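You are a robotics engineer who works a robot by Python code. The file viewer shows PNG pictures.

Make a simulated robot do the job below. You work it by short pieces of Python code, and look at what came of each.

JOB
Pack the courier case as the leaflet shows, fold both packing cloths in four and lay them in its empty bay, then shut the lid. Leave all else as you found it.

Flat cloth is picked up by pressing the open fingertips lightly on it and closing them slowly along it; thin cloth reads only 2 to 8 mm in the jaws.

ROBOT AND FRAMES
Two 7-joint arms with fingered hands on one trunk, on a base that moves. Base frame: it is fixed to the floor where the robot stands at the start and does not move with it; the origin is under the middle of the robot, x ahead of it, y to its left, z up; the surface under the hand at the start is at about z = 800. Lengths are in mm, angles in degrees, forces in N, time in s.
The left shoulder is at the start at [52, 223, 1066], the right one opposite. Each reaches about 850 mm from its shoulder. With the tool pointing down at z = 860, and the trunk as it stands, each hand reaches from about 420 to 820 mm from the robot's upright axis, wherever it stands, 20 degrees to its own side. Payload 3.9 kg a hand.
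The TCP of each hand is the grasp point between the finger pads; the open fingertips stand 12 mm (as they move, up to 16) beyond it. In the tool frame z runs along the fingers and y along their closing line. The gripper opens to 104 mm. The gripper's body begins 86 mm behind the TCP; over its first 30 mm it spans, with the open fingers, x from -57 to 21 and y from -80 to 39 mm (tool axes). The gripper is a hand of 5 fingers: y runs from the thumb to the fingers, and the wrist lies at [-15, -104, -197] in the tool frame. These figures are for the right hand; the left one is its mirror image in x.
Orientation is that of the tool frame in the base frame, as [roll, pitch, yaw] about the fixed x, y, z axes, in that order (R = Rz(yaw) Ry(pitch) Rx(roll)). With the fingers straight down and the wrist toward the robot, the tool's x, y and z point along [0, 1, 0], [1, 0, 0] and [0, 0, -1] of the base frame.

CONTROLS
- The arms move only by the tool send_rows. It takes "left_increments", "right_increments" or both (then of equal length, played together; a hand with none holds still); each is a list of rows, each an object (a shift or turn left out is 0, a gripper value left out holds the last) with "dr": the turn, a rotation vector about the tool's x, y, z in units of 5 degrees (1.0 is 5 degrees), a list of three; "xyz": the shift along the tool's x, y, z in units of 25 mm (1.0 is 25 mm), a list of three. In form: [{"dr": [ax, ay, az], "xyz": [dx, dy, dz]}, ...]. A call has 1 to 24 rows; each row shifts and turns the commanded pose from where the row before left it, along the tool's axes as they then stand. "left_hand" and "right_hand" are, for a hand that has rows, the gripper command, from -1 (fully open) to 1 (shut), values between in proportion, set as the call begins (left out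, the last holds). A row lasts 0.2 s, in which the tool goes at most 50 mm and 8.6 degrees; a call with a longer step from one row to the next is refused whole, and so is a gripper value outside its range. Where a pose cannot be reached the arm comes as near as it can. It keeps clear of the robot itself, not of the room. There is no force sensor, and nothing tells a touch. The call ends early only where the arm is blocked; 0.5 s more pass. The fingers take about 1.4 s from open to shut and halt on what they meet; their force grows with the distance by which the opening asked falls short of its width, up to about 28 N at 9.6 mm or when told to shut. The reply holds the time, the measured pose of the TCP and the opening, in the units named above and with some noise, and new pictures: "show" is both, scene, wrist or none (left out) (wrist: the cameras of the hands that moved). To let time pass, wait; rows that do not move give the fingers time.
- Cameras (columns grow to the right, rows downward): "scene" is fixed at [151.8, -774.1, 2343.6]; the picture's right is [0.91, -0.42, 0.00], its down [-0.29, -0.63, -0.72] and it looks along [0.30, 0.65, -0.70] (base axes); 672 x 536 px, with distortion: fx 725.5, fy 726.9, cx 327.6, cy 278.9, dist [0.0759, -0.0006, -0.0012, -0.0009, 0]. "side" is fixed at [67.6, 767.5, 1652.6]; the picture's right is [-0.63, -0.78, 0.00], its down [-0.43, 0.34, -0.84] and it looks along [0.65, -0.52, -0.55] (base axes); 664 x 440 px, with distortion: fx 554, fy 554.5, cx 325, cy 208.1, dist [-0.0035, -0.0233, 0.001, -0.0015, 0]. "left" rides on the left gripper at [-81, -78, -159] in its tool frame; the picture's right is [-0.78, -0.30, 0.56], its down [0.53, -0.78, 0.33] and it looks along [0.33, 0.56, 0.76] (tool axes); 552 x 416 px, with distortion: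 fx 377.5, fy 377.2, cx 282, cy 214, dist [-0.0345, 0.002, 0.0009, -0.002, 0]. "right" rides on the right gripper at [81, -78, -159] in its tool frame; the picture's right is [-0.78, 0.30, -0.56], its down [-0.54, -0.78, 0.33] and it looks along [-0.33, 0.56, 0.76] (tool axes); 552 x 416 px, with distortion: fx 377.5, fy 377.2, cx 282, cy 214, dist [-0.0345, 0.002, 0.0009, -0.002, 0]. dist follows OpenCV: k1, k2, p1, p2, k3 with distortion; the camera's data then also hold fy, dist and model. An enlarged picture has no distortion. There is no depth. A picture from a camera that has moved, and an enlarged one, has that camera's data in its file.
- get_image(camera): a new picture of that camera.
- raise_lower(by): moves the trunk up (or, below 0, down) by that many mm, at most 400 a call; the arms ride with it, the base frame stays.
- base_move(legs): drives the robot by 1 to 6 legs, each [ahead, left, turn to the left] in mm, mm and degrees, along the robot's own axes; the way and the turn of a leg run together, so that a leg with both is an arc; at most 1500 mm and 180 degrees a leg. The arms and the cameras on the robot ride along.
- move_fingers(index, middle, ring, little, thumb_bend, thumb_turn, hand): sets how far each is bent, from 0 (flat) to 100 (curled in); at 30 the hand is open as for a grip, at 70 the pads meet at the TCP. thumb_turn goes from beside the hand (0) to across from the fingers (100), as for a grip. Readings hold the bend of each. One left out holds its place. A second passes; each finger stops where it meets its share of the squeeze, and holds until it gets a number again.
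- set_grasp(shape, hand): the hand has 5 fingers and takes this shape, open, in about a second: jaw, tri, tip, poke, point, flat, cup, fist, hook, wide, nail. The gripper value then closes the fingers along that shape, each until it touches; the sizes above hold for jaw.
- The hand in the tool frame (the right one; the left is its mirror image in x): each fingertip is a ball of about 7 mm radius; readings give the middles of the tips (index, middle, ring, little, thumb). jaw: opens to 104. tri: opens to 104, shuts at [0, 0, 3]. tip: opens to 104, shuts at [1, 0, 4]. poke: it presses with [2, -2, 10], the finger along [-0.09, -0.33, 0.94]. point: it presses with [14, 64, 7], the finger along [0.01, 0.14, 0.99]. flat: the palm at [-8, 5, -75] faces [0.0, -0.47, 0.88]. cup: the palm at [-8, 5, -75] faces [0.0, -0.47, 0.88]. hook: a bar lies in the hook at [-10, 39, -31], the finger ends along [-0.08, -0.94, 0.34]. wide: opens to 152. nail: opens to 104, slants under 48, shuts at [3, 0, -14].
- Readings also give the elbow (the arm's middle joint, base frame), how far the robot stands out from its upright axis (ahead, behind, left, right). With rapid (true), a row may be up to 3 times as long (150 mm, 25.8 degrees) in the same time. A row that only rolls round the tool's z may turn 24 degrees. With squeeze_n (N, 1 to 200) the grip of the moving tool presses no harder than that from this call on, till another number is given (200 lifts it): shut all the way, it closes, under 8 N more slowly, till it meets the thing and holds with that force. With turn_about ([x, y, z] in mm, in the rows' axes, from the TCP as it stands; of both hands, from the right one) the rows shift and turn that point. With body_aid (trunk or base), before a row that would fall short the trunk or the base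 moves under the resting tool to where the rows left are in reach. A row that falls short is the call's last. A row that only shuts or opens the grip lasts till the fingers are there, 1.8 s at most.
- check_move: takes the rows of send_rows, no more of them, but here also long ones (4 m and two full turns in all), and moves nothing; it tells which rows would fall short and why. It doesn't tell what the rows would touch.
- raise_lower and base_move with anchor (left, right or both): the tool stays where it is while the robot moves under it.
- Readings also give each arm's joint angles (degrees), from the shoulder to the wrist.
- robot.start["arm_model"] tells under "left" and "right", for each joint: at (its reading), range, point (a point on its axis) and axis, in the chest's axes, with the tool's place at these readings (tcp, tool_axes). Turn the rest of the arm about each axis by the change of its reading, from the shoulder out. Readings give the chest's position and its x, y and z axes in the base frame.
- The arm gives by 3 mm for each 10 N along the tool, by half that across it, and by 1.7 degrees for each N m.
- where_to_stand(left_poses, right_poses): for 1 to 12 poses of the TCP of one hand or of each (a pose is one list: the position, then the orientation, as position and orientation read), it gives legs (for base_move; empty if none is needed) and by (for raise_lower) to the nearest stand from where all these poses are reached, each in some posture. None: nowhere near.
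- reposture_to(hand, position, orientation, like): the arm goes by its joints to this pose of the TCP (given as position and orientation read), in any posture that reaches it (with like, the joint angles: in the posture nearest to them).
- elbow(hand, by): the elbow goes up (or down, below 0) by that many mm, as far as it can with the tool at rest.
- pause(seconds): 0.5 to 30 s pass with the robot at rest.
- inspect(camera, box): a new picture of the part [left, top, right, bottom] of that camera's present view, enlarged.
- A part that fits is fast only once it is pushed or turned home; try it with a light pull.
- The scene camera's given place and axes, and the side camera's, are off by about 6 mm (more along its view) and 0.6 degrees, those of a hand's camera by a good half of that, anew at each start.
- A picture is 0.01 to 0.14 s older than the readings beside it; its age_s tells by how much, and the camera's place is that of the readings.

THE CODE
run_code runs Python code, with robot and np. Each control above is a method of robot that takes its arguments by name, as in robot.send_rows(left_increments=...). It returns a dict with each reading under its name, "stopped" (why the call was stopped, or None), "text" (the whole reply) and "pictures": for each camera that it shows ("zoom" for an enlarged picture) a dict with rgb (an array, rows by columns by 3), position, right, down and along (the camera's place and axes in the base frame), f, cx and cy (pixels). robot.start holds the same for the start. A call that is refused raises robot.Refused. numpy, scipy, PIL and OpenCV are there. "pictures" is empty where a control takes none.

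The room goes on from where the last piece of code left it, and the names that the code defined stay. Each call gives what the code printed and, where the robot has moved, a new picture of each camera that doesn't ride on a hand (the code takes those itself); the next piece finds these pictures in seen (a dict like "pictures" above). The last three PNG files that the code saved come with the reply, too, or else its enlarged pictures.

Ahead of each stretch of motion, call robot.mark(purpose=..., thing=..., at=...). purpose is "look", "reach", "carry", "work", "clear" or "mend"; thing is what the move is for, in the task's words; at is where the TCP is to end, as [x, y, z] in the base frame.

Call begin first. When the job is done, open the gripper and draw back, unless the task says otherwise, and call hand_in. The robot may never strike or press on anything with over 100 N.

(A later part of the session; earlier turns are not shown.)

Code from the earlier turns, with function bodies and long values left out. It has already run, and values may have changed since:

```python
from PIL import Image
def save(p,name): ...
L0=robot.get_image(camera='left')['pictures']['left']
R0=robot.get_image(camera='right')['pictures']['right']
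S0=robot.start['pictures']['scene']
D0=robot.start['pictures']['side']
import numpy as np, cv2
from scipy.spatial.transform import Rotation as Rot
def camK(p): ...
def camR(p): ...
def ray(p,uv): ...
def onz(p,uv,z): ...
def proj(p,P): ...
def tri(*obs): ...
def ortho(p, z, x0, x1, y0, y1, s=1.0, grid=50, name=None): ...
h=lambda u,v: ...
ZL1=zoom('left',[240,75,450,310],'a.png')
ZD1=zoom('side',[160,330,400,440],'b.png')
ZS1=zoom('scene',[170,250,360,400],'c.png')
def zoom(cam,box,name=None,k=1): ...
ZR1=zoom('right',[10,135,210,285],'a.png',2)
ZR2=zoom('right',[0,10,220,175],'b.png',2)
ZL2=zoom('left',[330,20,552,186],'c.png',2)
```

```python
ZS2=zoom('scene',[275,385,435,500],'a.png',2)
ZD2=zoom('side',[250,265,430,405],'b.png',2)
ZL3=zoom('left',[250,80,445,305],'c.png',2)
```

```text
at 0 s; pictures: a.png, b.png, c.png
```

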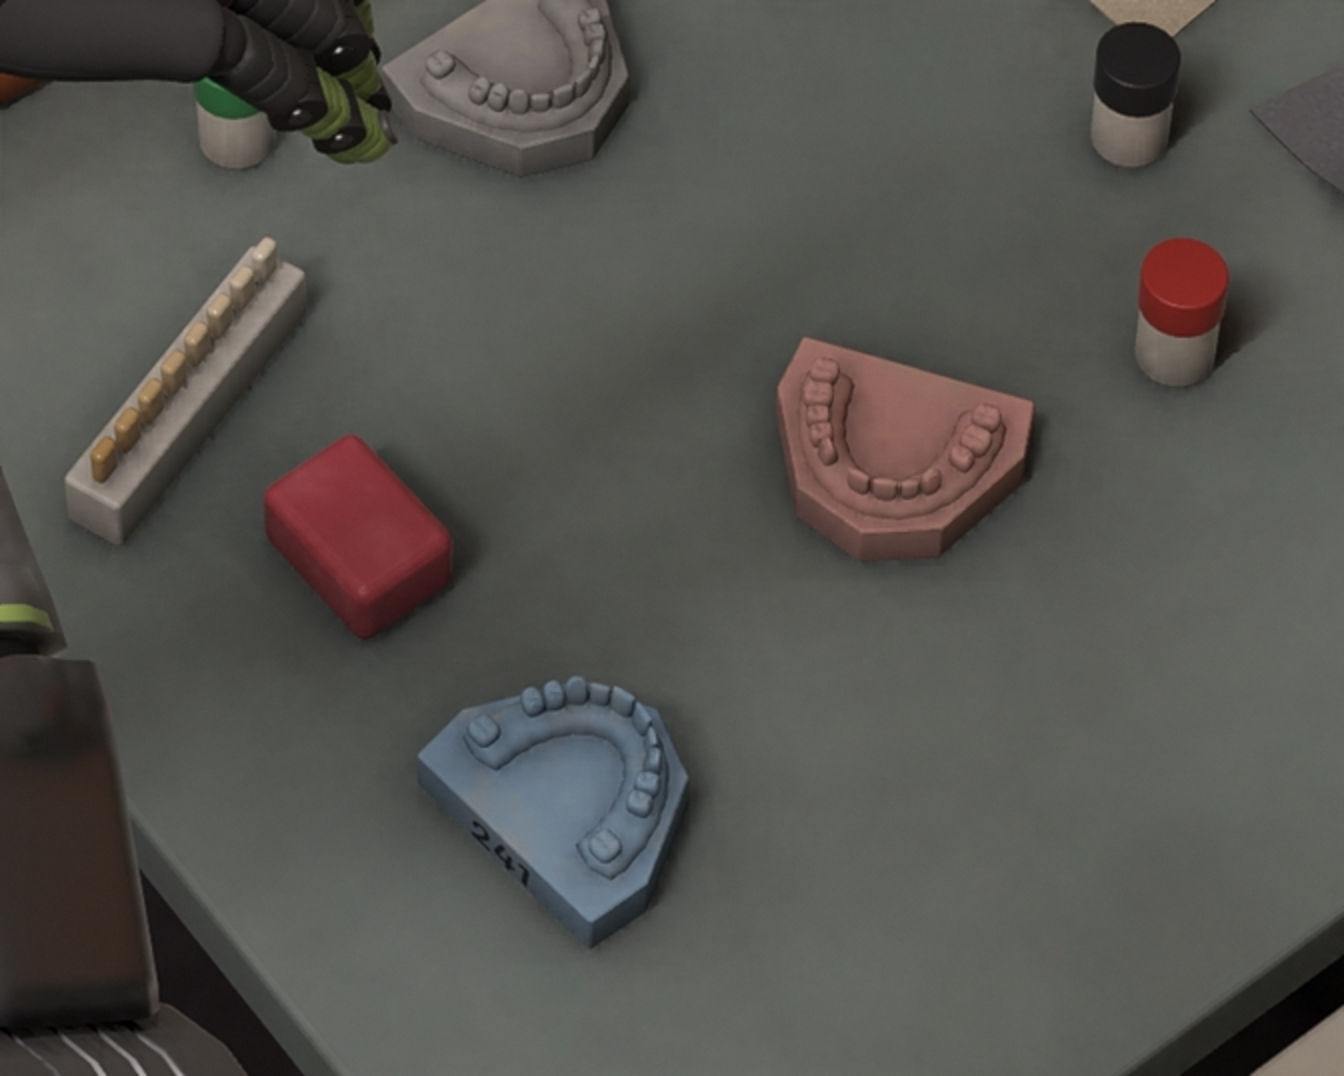

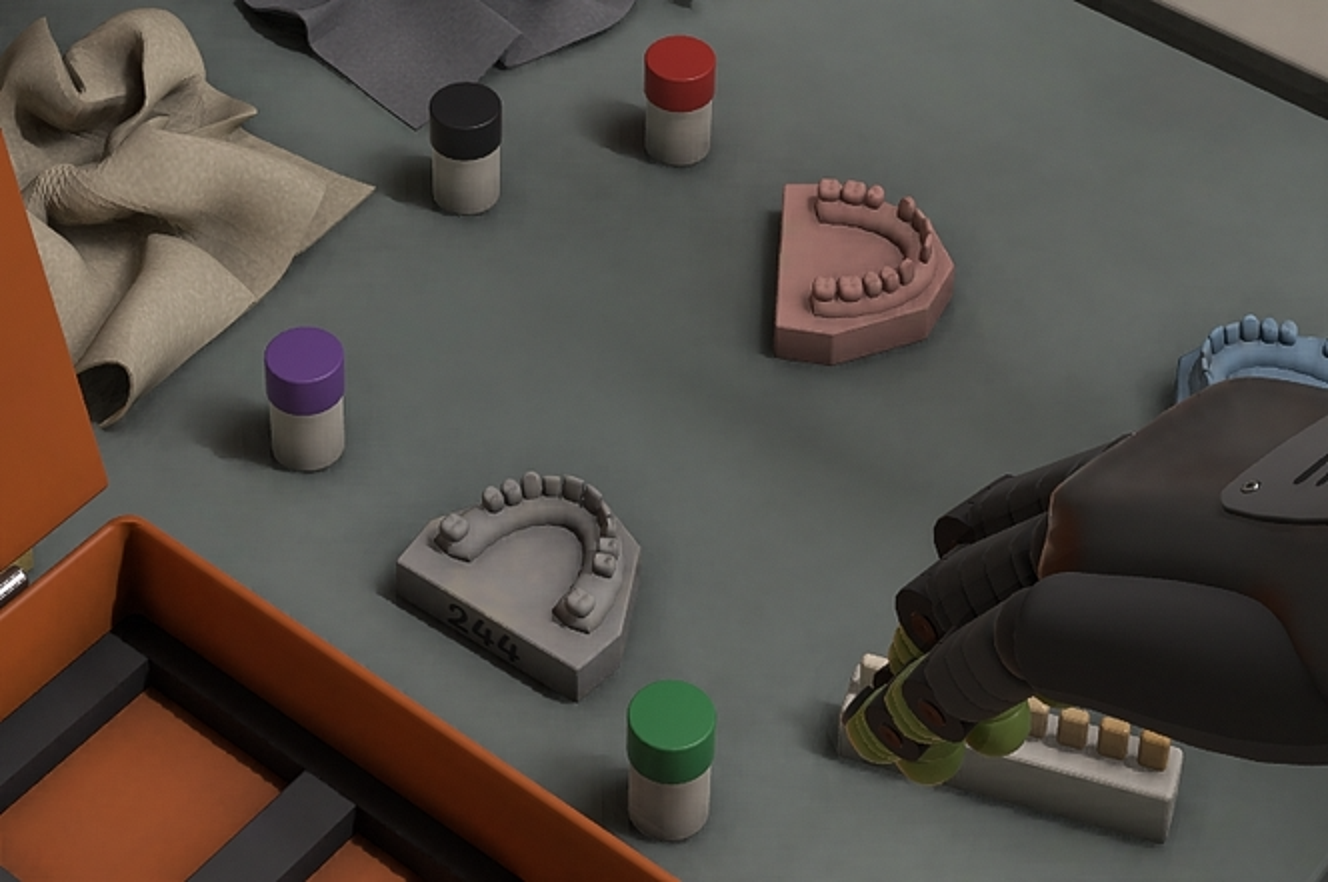

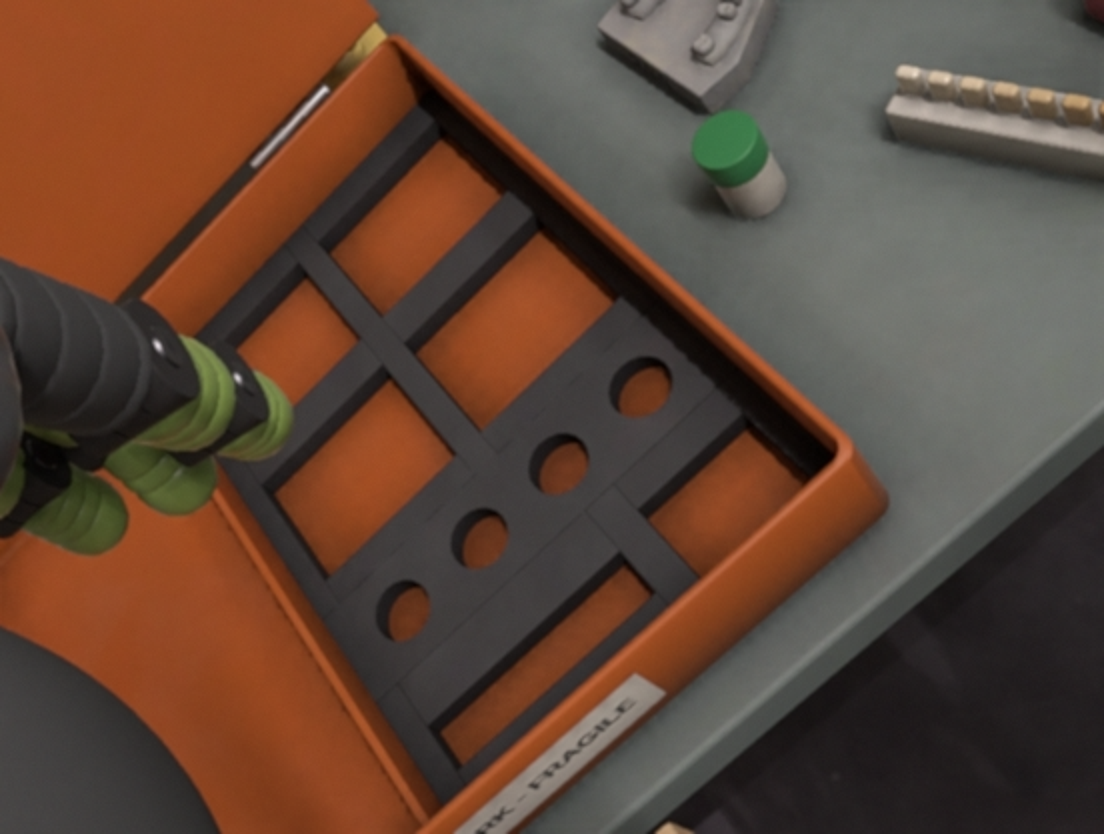

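```python
ZS3=zoom('scene',[280,290,430,410],'a.png',2)
ZD3=zoom('side',[165,335,395,440],'b.png',2)
ZS4=zoom('scene',[170,250,350,394],'c.png',2)
```

```text
at 0 s; pictures: a.png, b.png, c.png
```

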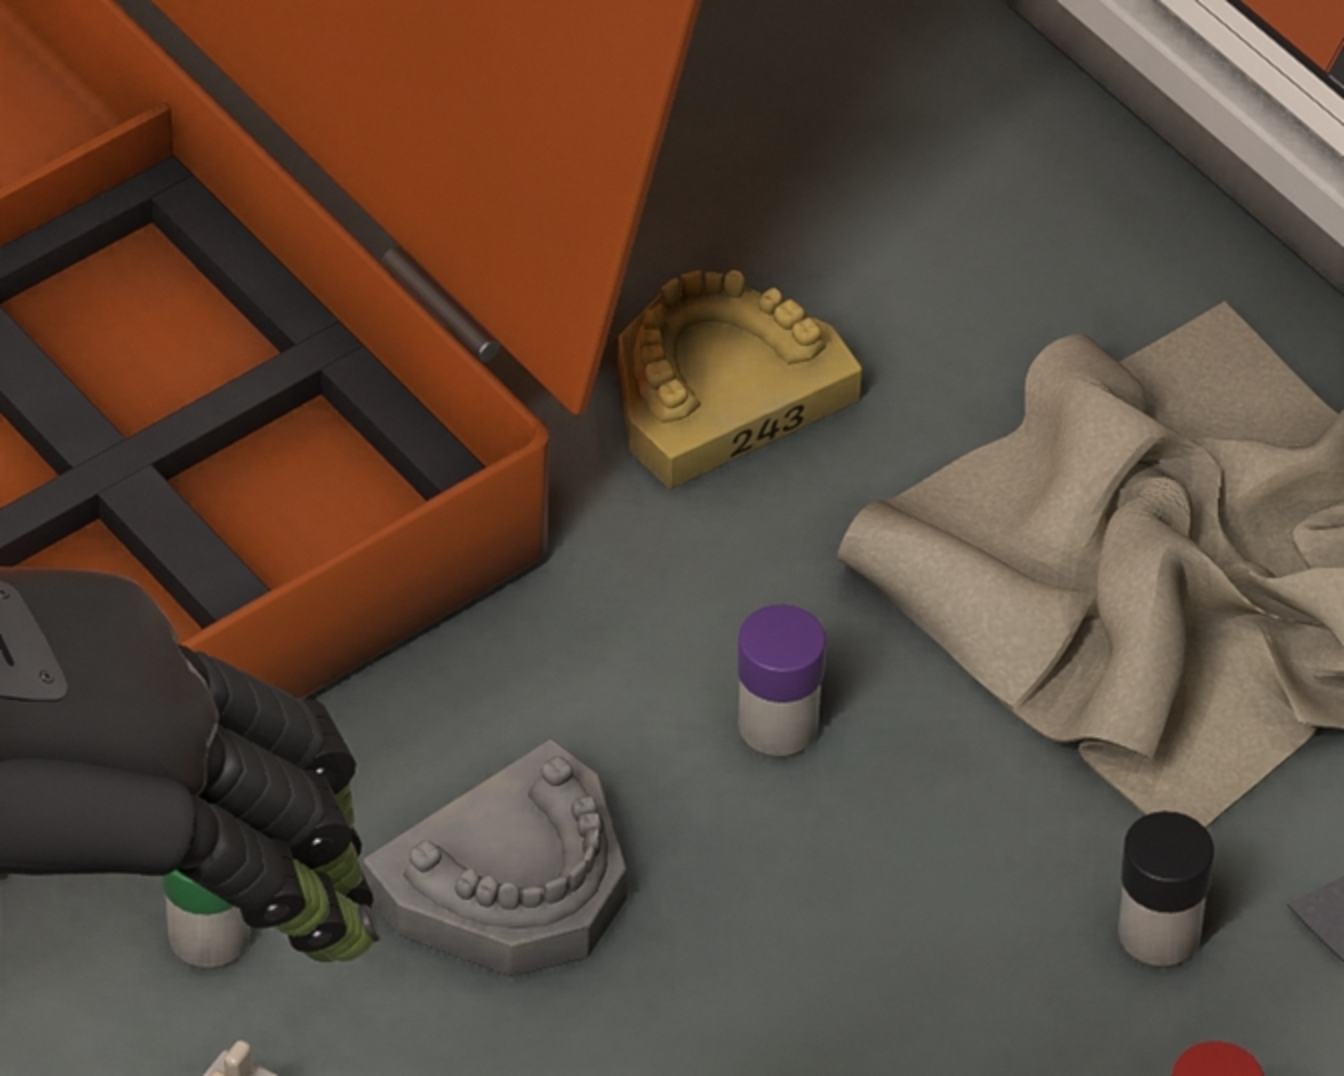

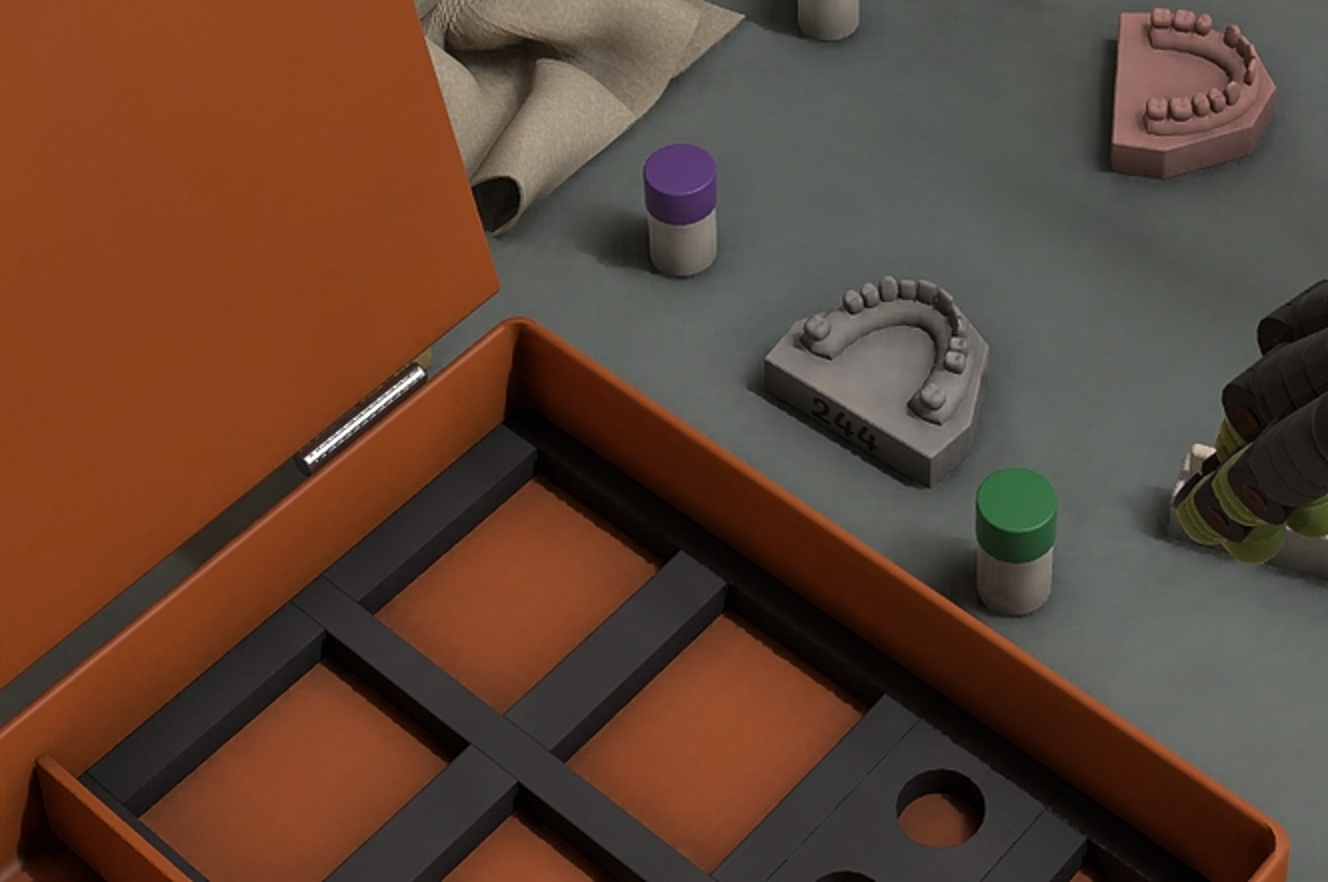

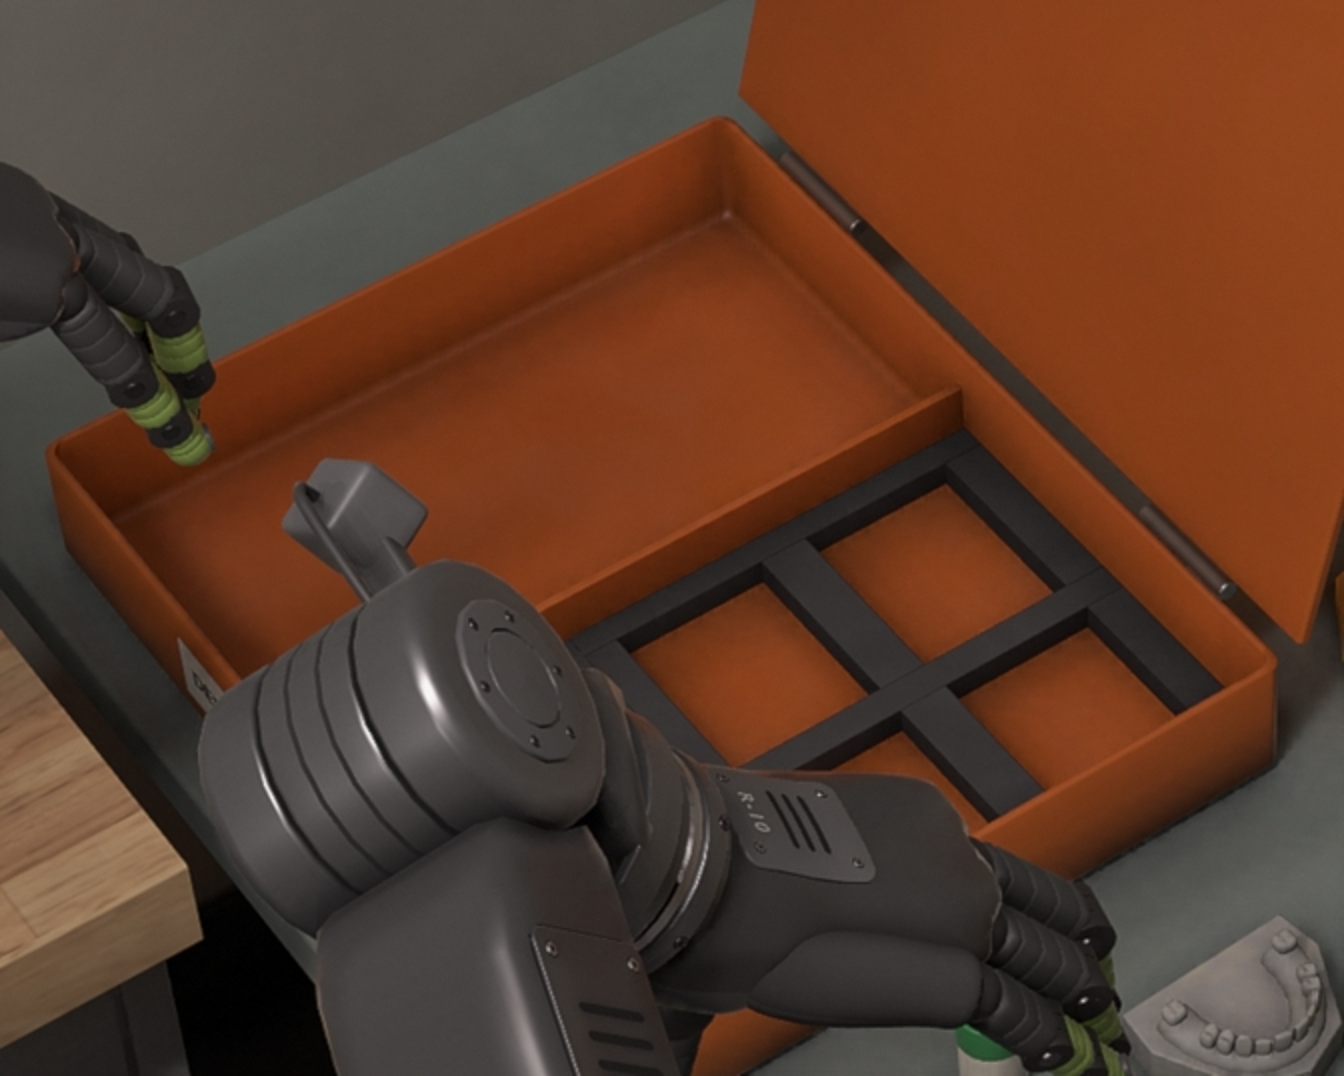

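```python
from scipy.optimize import least_squares
def hh(uv,k=2): return ((uv[0]+.5)/k-.5,(uv[1]+.5)/k-.5)
for p,c in ((S0,'scene'),(D0,'side'),(L0,'left'),(R0,'right')): p['cam']=c
OBS=[]
def add(p,k=2,**kw):
    for n,uv in kw.items(): OBS.append((n,p,hh(uv,k)))
add(ZR2,gF=(219,386),gN=(111,575),gNb=(110,604),vp=(420,228),vk=(860,358),vr=(1014,552),bc=(796,346),gc=(899,383),pL=(731,712),pR=(937,698),yN=(121,40),yNb=(118,75),gmF=(264,418),gmN=(192,552))
add(ZR1,pL=(742,95),pR=(972,79),pT=(922,272),pTb=(905,290),bL=(697,722),bR=(965,779),bmL=(761,663),bmR=(946,706),sNL=(49,653),sNR=(156,655),sFL=(68,239),sFR=(169,245),sNLb=(50,678),sNRb=(150,677))
add(ZL2,vp=(74,162),gF=(148,349),gN=(282,441),gNb=(295,461),gmF=(189,308),gmN=(285,371),vg=(315,497),sNL=(887,529),sNR=(924,465),sNLb=(897,566),sFL=(524,457))
add(ZS2,pL=(804,337),pR=(1033,402),pT=(862,531),pTb=(860,559),bL=(418,755),bR=(592,921),bmL=(483,729),bmR=(604,845),vr=(1184,272),vk=(1138,55),gc=(1251,111),gN=(383,67),gmN=(439,62),sNL=(66,480),sNR=(120,508),sNRb=(121,545),sFR=(305,272))
add(ZD2,vp=(304,355),vk=(465,105),vr=(680,58),vg=(671,715),gF=(397,561),gN=(579,669),gNb=(577,701),gmF=(453,524),gmN=(579,601),pL=(775,326),pR=(785,184),pT=(953,264),bc=(375,188),gc=(417,128),sNL=(1168,800),sNR=(1183,752),sNLb=(1163,842))
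add(ZS3,vp=(782,637),vk=(1168,846),gF=(551,740),gN=(364,860),gmF=(557,769),gmN=(424,853),yN=(670,455),yNb=(670,488),BFL=(152,201),PFL=(322,372),PNL=(152,465),GFL=(99,497),lidR=(580,413),hinge=(489,351))
add(ZD3,PFR=(538,450),PNR=(682,551),GFR=(727,583),GNR=(885,695),BFR=(327,631),BNR=(470,745),YFR=(518,782),PNL=(505,715),hp=(940,808),lidR=(499,290),hinge=(421,371),vg=(1016,499),vp=(680,169))
add(ZL3,PFR=(440,125),PNR=(509,191),GFR=(537,216),GNR=(622,296),BFR=(303,268),BNR=(361,340),YFR=(384,365),YFL=(267,492),YNL=(328,579),PNL=(383,317),hp=(641,387),vg=(729,144),gN=(697,97),gF=(598,27))
add(ZS4,BFL=(945,466),PFL=(1087,609),PNL=(944,687),GFL=(901,713),YFL=(762,563),YNL=(617,641),BNR=(923,665),BFR=(1062,589),lidR=(1302,643))
cams=['scene','side','left','right']
CORR={c:np.zeros(6) for c in cams}
def fix(p,c=None):
    c=CORR[p['cam']] if c is None else c
    R=camR(p); q=dict(p)
    q['position']=np.array(p['position'])+c[:3]@R
    R2=Rot.from_rotvec(np.radians(c[3:])).as_matrix()@R
    q['right'],q['down'],q['along']=R2
    return q
def runBA(OBS,extra=None):
    names=sorted(set(o[0] for o in OBS))
    names=[n for n in names if len(set((o[1]['cam'],tuple(np.round(np.array(o[1]['position'])/15))) for o in OBS if o[0]==n))>1]
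    X0=np.array([tri(*[(fix(p),uv) for m,p,uv in OBS if m==n])[0] for n in names])
    sig={'scene':[6,6,9,.6,.6,.6],'side':[6,6,9,.6,.6,.6],'left':[3,3,4,.35,.35,.35],'right':[3,3,4,.35,.35,.35]}
    use=[o for o in OBS if o[0] in names]
    pics={id(o[1]):o[1] for o in use}
    def res(x):
        C={c:x[6*i:6*i+6] for i,c in enumerate(cams)}; X=x[24:].reshape(-1,3); r=[]
        for pid,p in pics.items():
            oo=[o for o in use if id(o[1])==pid]
            P=X[[names.index(o[0]) for o in oo]]
            r.append(((proj(fix(p,C[p['cam']]),P)-np.array([o[2] for o in oo]))/0.8).ravel())
        for c in cams: r.append(C[c]/np.array(sig[c])*1.5)
        if extra: r.append(extra({n:X[i] for i,n in enumerate(names)}))
        return np.concatenate(r)
    s=least_squares(res,np.r_[np.concatenate([CORR[c] for c in cams]),X0.ravel()],loss='soft_l1')
    for i,c in enumerate(cams): CORR[c]=s.x[6*i:6*i+6]
    PT={n:s.x[24:].reshape(-1,3)[i] for i,n in enumerate(names)}
    for n,p,uv in use:
        e=proj(fix(p),PT[n])-np.array(uv)
        if np.linalg.norm(e)>1.6: print('res',n,p['cam'],e)
    return PT
def flat(P):
    r=[]
    for grp in (['gF','gN','pL','pR','pT','bL','bR','yN'],['vp','vk','vr','vg'],['BFL','PFL','PNL','GFL','PFR','PNR','GFR','GNR','BFR','BNR','YFR','YFL','YNL','hp']):
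        z=np.array([P[n][2] for n in grp if n in P]); r.append((z-z.mean())/0.5)
    return np.concatenate(r)
PT=runBA(OBS,flat)
np.set_printoptions(precision=2)
print(CORR)
np.set_printoptions(precision=1)
for n in PT: print(n,PT[n])
```

```text
res gc right [-2.9 -1.2]
res vp left [-2.1  0.4]
res PFR left [-1.7 -0.9]
res BFR left [-0.7 -1.5]
res YFL left [-1.1 -2.7]
res vg left [-1.7 -2. ]
res gN left [ 1.8 -0.4]
{'scene': array([-0.95, -1.77,  1.6 , -0.21,  0.27, -0.36]), 'side': array([-0.22, -1.15, -1.5 , -0.21, -0.34,  0.23]), 'left': array([ 0.81,  1.08, -1.59, -0.16,  0.07, -0.38]), 'right': array([ 0.35, -0.96,  2.77, -0.18,  0.14,  0.14])}
BFR [684.6 500.7 816. ]
BNR [622.3 488.1 816.2]
GFR [621.7 392.3 816. ]
GNR [558.2 379.  816.2]
PFR [704.1 409.8 816. ]
PNL [625.1 474.2 816.3]
PNR [641.3 396.4 816.2]
YFL [586.1 561.1 816. ]
YFR [602.7 483.7 816.2]
YNL [523.3 547.7 816.3]
bL [529.8  83.2 813.8]
bR [551.3  15.  813.8]
bc [848.8 219.5 800. ]
bmL [548.   78.  822.6]
bmR [562.9  30.5 822.2]
gF [691.3 325.9 813.6]
gN [622.1 309.1 813.8]
gNb [622.  309.  799.7]
gc [865.5 187.1 799.2]
gmF [684.7 308.5 823.6]
gmN [636.  296.9 823.4]
hinge [724.5 439.1 857.1]
hp [516.9 390.9 816.2]
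lidR [736.9 401.8 860.1]
pL [694.8 163.2 813.7]
pR [745.6 113.  814. ]
pT [678.3  95.  813.9]
pTb [678.5  95.3 799. ]
sFL [556.  260.4 821.4]
sFR [566.9 244.2 820.8]
sNL [473.5 207.9 819.4]
sNLb [473.2 207.2 800.4]
sNR [483.5 191.4 819.2]
sNRb [482.9 191.2 801.3]
vg [574.1 312.9 840.6]
vk [825.8 195.4 840.7]
vp [760.3 311.7 840.9]
vr [797.8 118.8 840.7]
yN [773.5 410.4 814. ]
yNb [773.6 410.7 798.8]
at 0 s; pictures: none, as the robot has not moved
```

```python
TH=np.radians(12.0)
RT=np.array([[np.cos(TH),-np.sin(TH),0],[np.sin(TH),np.cos(TH),0],[0,0,1]])
def T2B(P): return np.asarray(P,float)@RT.T
def B2T(P): return np.asarray(P,float)@RT
def orthoT(p,z,x0,x1,y0,y1,s=1.0,grid=50,name=None,gain=1.0,fx=True,alpha=.25):
    if fx: p=fix(p)
    H=int((x1-x0)*s);W=int((y1-y0)*s)
    xs=x1-(np.arange(H)+.5)/s; ys=y1-(np.arange(W)+.5)/s
    X,Y=np.meshgrid(xs,ys,indexing='ij')
    uv=proj(p,T2B(np.c_[X.ravel(),Y.ravel(),np.full(X.size,z)])).reshape(H,W,2).astype(np.float32)
    im=cv2.remap(p['rgb'],uv[...,0],uv[...,1],cv2.INTER_CUBIC)
    if gain!=1: im=(255*(im/255.)**(1/gain)).astype(np.uint8)
    if grid:
        im=im.copy(); ov=im.copy()
        gx=range(int(np.ceil(x0/grid))*grid,int(x1)+1,grid); gy=range(int(np.ceil(y0/grid))*grid,int(y1)+1,grid)
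        for x in gx:
            r=int(round((x1-x)*s-.5)); cv2.line(ov,(0,r),(W,r),(0,255,255),1)
        for y in gy:
            c=int(round((y1-y)*s-.5)); cv2.line(ov,(c,0),(c,H),(0,255,255),1)
        im=cv2.addWeighted(ov,alpha,im,1-alpha,0)
        for x in gx: cv2.putText(im,str(x),(2,int((x1-x)*s)-2),0,.4,(255,255,0),1)
        for y in gy: cv2.putText(im,str(y),(int((y1-y)*s)+2,12),0,.4,(255,255,0),1)
    if name: Image.fromarray(im).save(name)
    return im
for n in PT: print(n,B2T(PT[n]))
orthoT(ZL3,816,480,820,250,480,3.2,20,'a.png',1.5);
orthoT(ZR1,814,490,770,-120,180,3.6,20,'b.png',1.3);
orthoT(ZS3,814,650,960,100,360,3.4,20,'c.png',1.3);
```

```text
BFR [773.8 347.4 816. ]
BNR [710.1 348.  816.2]
GFR [689.7 254.4 816. ]
GNR [624.8 254.7 816.2]
PFR [773.9 254.4 816. ]
PNL [710.  333.8 816.3]
PNR [709.7 254.5 816.2]
YFL [689.9 427.  816. ]
YFR [690.1 347.8 816.2]
YNL [625.7 427.  816.3]
bL [535.5 -28.8 813.8]
bR [ 542.4 -100.   813.8]
bc [875.9  38.2 800. ]
bmL [552.3 -37.6 822.6]
bmR [556.9 -87.2 822.2]
gF [743.9 175.1 813.6]
gN [672.8 173.  813.8]
gNb [672.7 172.9 799.7]
gc [885.5   3.1 799.2]
gmF [733.9 159.4 823.6]
gmN [683.9 158.2 823.4]
hinge [799.9 278.9 857.1]
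hp [586.9 274.9 816.2]
lidR [804.3 239.8 860.1]
pL [713.5  15.2 813.7]
pR [752.8 -44.5 814. ]
pT [683.2 -48.1 813.9]
pTb [683.5 -47.9 799. ]
sFL [597.9 139.1 821.4]
sFR [605.3 121.  820.8]
sNL [506.4 104.9 819.4]
sNLb [506.  104.3 800.4]
sNR [512.7  86.7 819.2]
sNRb [512.1  86.7 801.3]
vg [626.6 186.7 840.6]
vk [848.4  19.4 840.7]
vp [808.5 146.9 840.9]
vr [805.  -49.7 840.7]
yN [841.9 240.6 814. ]
yNb [842.1 240.9 798.8]
at 0 s; pictures: a.png, b.png, c.png
```

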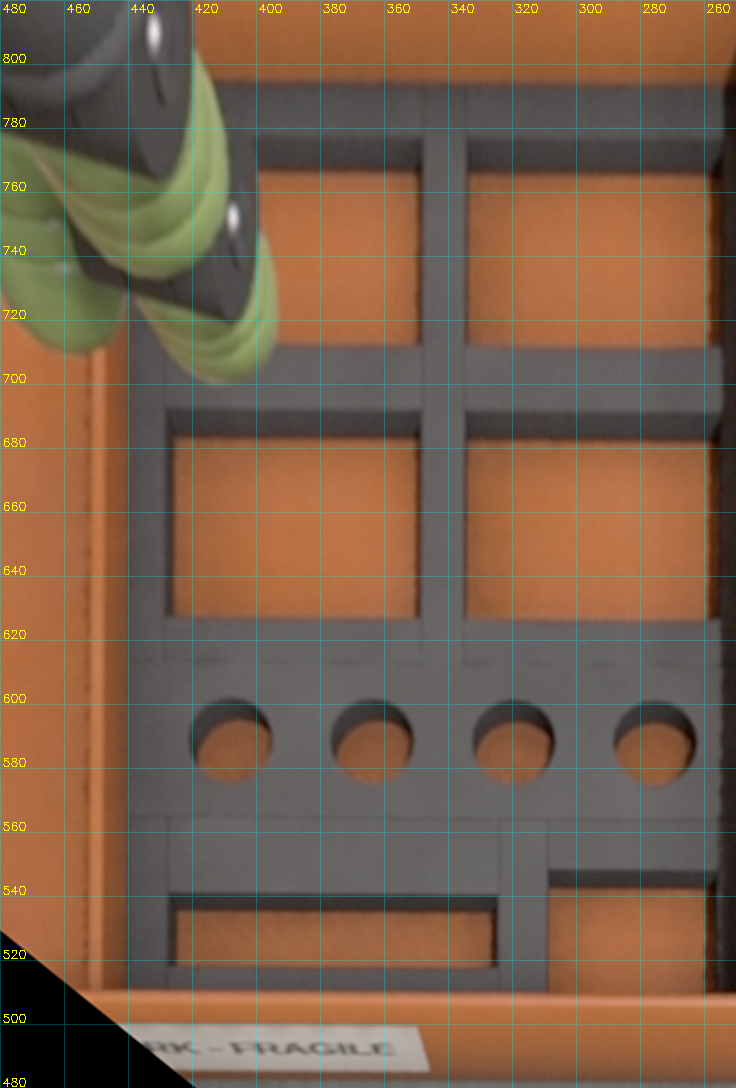

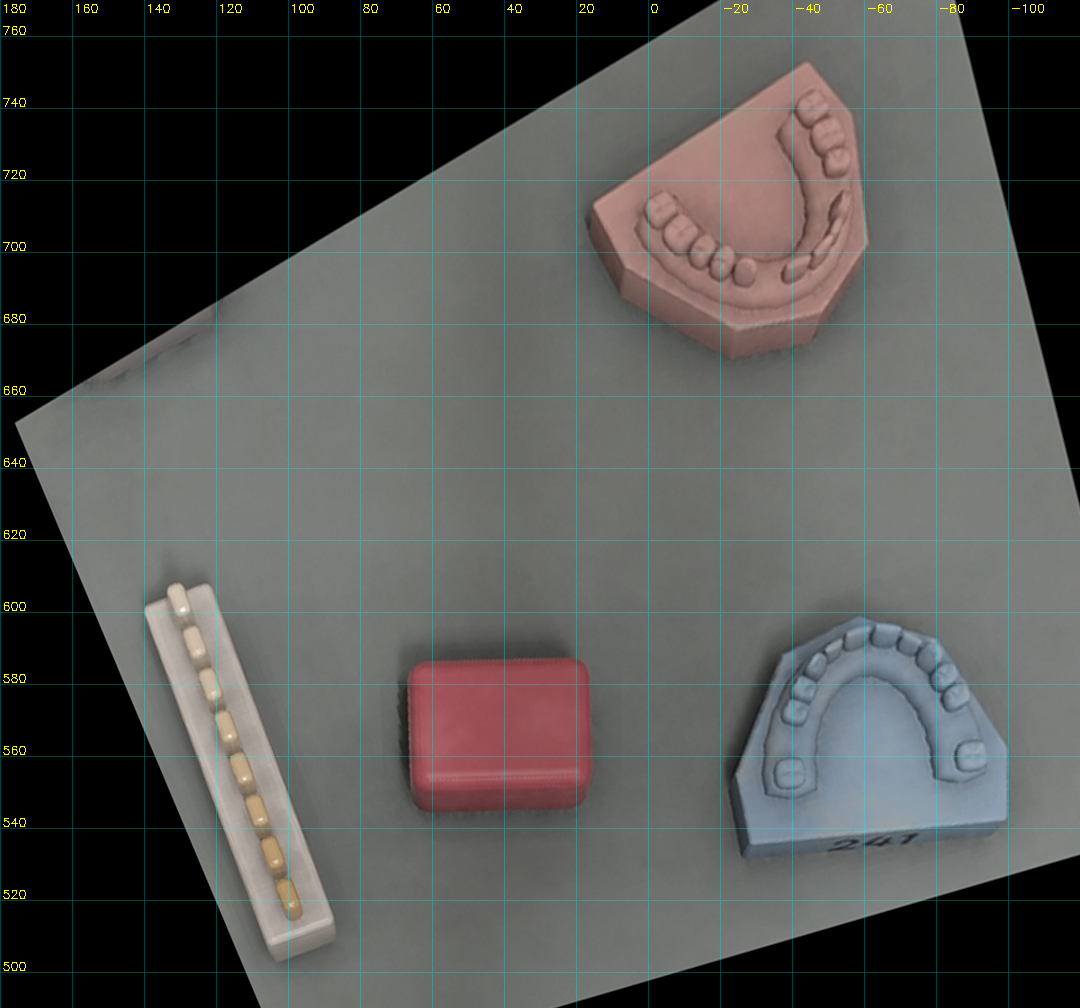

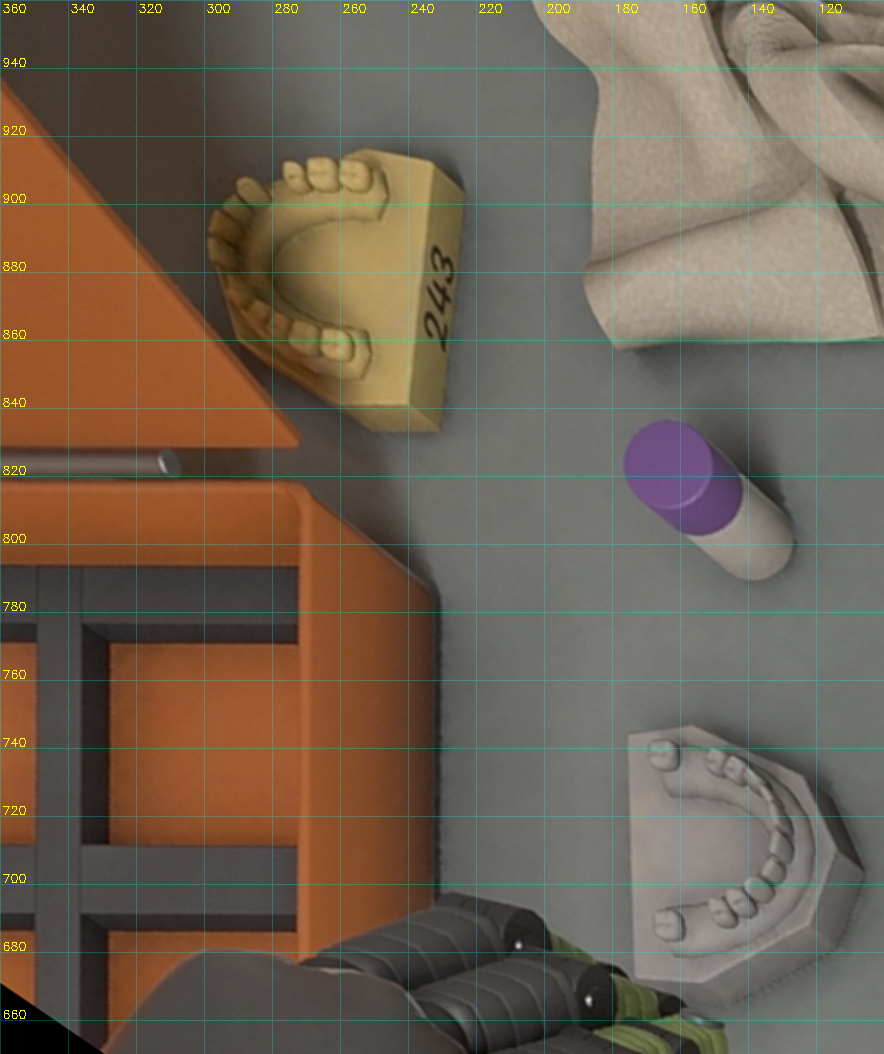

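```python
ZS5=zoom('scene',[250,150,470,326],'a.png',2)
ZD5=zoom('side',[0,150,300,350],'b.png',2)
ZS6=zoom('scene',[440,270,672,456],'c.png',2)
```

```text
at 0 s; pictures: a.png, b.png, c.png
```

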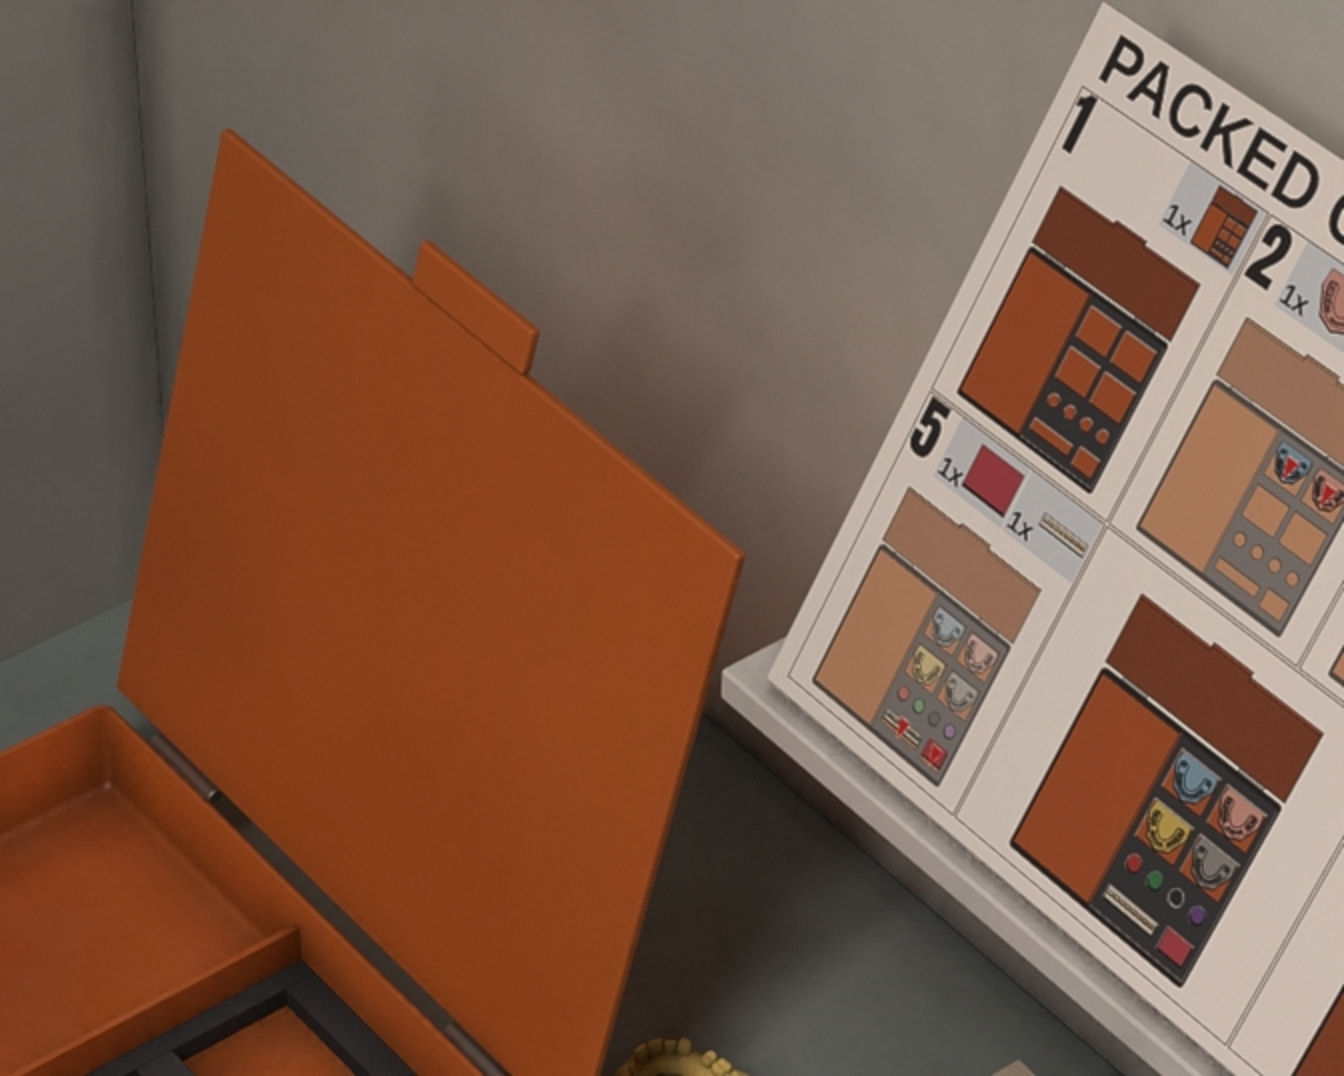

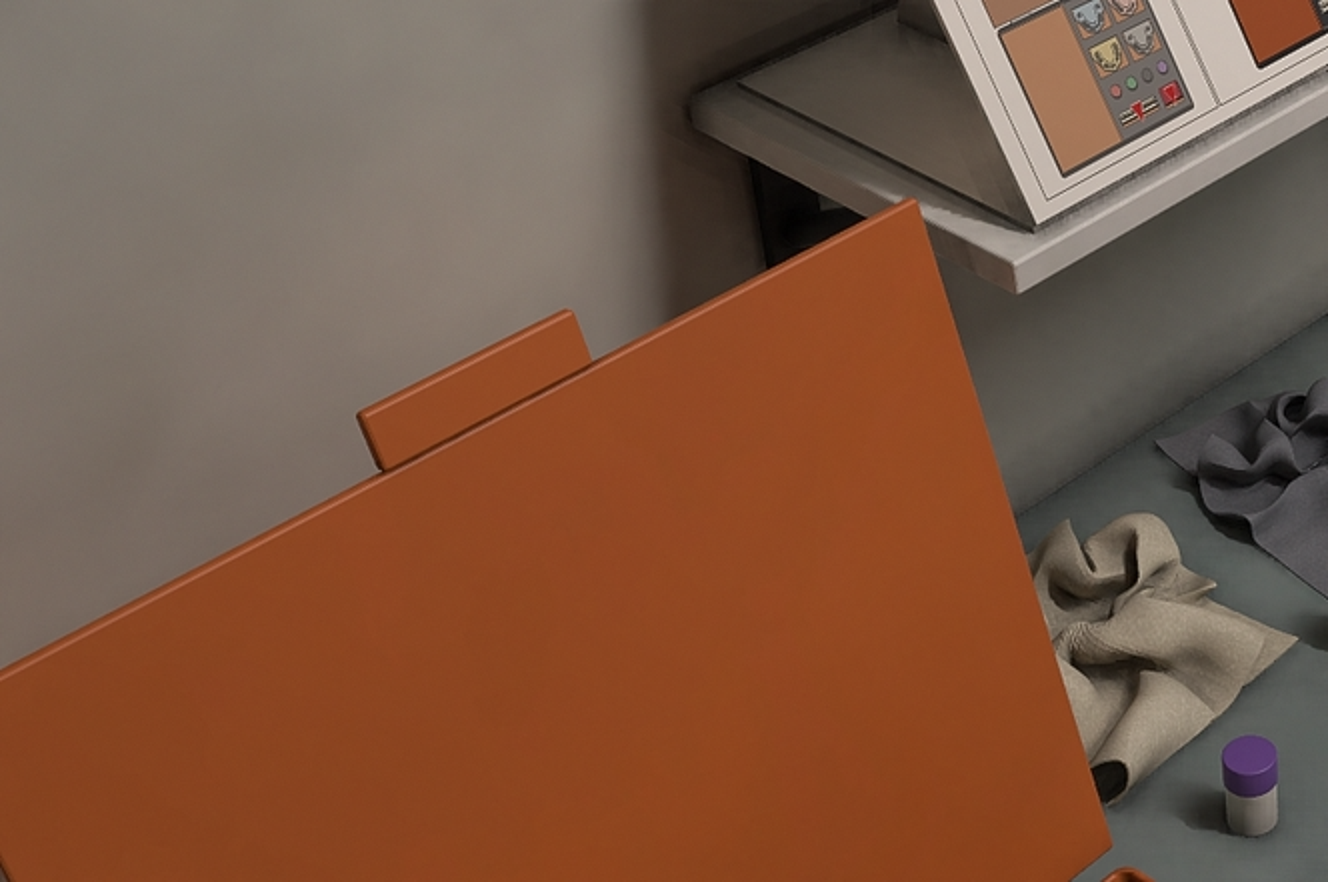

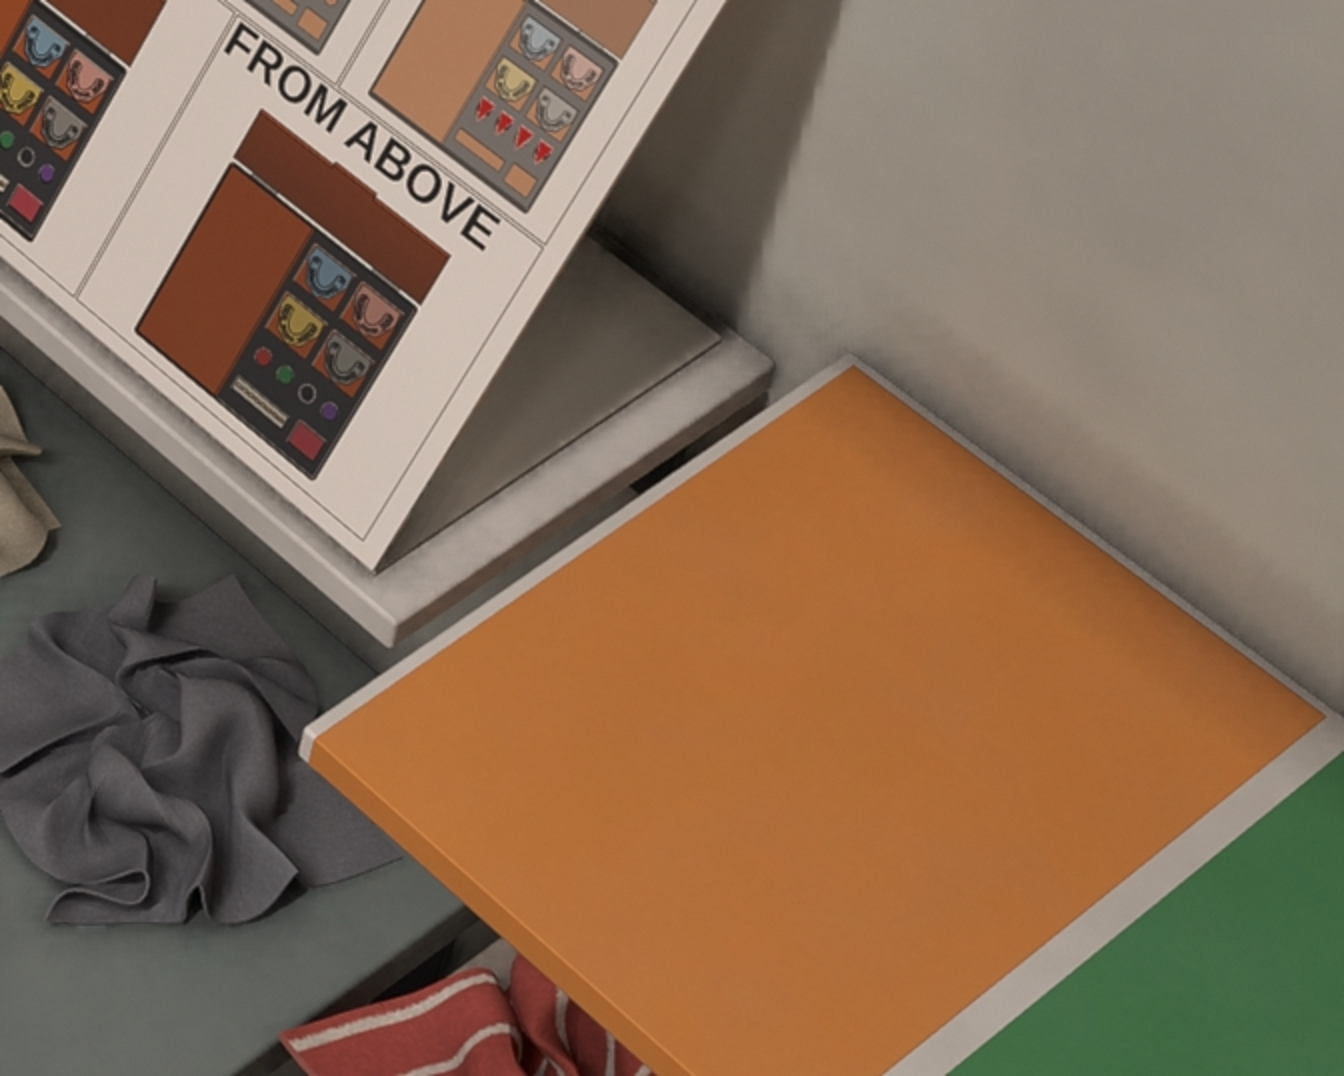

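```python
def T3(*obs):
    X,e=tri(*[(fix(p),hh(uv,k)) for p,uv,k in obs]); return B2T(X),e
def TZ(p,uv,z,k=2): return B2T(onz(fix(p),hh(uv,k),z))
print('lid top R',T3((ZS5,(741,556),2),(ZD5,(914,201),2)))
print('tab top R',T3((ZS5,(537,331),2),(ZD5,(570,311),2)))
print('tab top L',T3((ZS5,(424,241),2),(ZD5,(359,416),2),(L0,(57,82),2)))
print('lid top L',T3((ZS5,(225,129),2),(L0,(-8,258),2)))
print('shelf front-left top',T3((ZS5,(722,670),2),(ZD5,(1016,263),2)))
print('shelf front-right top',T3((ZS6,(394,618),2),(D0,(380,125),1),(R0,(833,100),2)))
print('colour shelf',T3((ZS6,(303,728),2),(R0,(905,180),2)))
print('bench',T3((ZS4,(187,868),2),(L0,(762,604),2)))
print('table FR',TZ(R0,(478,694),800),'BR',TZ(R0,(577,155),800),'front',TZ(R0,(5,578),800),TZ(L0,(600,705),800))
print('beige table',TZ(R0,(592,172),800),TZ(R0,(640,815),800),TZ(R0,(497,745),800))
print('left edge',TZ(ZS4,(200,260),800),TZ(ZS4,(720,0),800))
for z in (852,854,856):
  print(z,'rim corners',TZ(ZS4,(722,118),z),TZ(ZS4,(48,448),z),TZ(ZS4,(1277,660),z),TZ(ZL3,(850,440),z),TZ(ZD3,(518,317),z),TZ(ZD3,(1285,830),z))
print('divider',T3((ZS4,(960,390),2),(ZD3,(42,757),2)))
print('lidL',TZ(ZS4,(740,95),860))
zoom('scene',[465,322,495,346],'a.png');zoom('side',[280,148,310,168],'b.png');zoom('side',[218,112,250,133],'c.png');
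```

```text
lid top R (array([ 884.5,  239.5, 1158.6]), [[-0.2, 0.4], [-0.3, -0.4]])
tab top R (array([ 891.6,  384.4, 1180.2]), [[-0.2, 0.5], [-0.5, -0.5]])
tab top L (array([ 891.3,  462.2, 1181. ]), [[1.0, 0.4], [1.2, -1.6], [-0.4, 1.3]])
lid top L (array([ 885.7,  602.7, 1157.9]), [[3.5, 4.6], [-4.0, 1.1]])
shelf front-left top (array([ 856.3,  215.6, 1129.4]), [[-0.1, 0.1], [-0.1, -0.1]])
shelf front-right top (array([ 854.8, -242.2, 1129. ]), [[-0.6, 2.0], [-0.2, -0.2], [0.1, -0.7]])
colour shelf (array([ 772.7, -270.1, 1158.6]), [[-0.7, 2.8], [0.4, -1.6]])
bench (array([415.4, 355.1, 909.8]), [[0.4, -0.4], [0.3, 0.3]])
table FR [ 466.4 -215.4  800. ] BR [1065.5 -217.8  800. ] front [465.7 105.1 800. ] [475. 515. 800.]
beige table [1054.3 -240.9  800. ] [ 402.3 -383.6  800. ] [ 433.3 -239.1  800. ]
left edge [609.2 716.7 800. ] [864.7 720.4 800. ]
852 rim corners [796.3 609.5 852. ] [491.7 612.  852. ] [796.6 244.7 852. ] [493.2 240.6 852. ] [795.6 239.4 852. ] [491.6 238.3 852. ]
854 rim corners [795.3 607.7 854. ] [491.  610.1 854. ] [795.5 243.3 854. ] [492.3 240.8 854. ] [794.2 240.6 854. ] [490.9 239.5 854. ]
856 rim corners [794.2 605.8 856. ] [490.3 608.2 856. ] [794.4 241.9 856. ] [491.3 241.  856. ] [792.8 241.9 856. ] [490.2 240.8 856. ]
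divider (array([792.7, 439.6, 836.2]), [[0.1, -0.1], [0.1, 0.2]])
lidL [805.3 609.  860. ]
at 0 s; pictures: a.png, b.png, c.png
```

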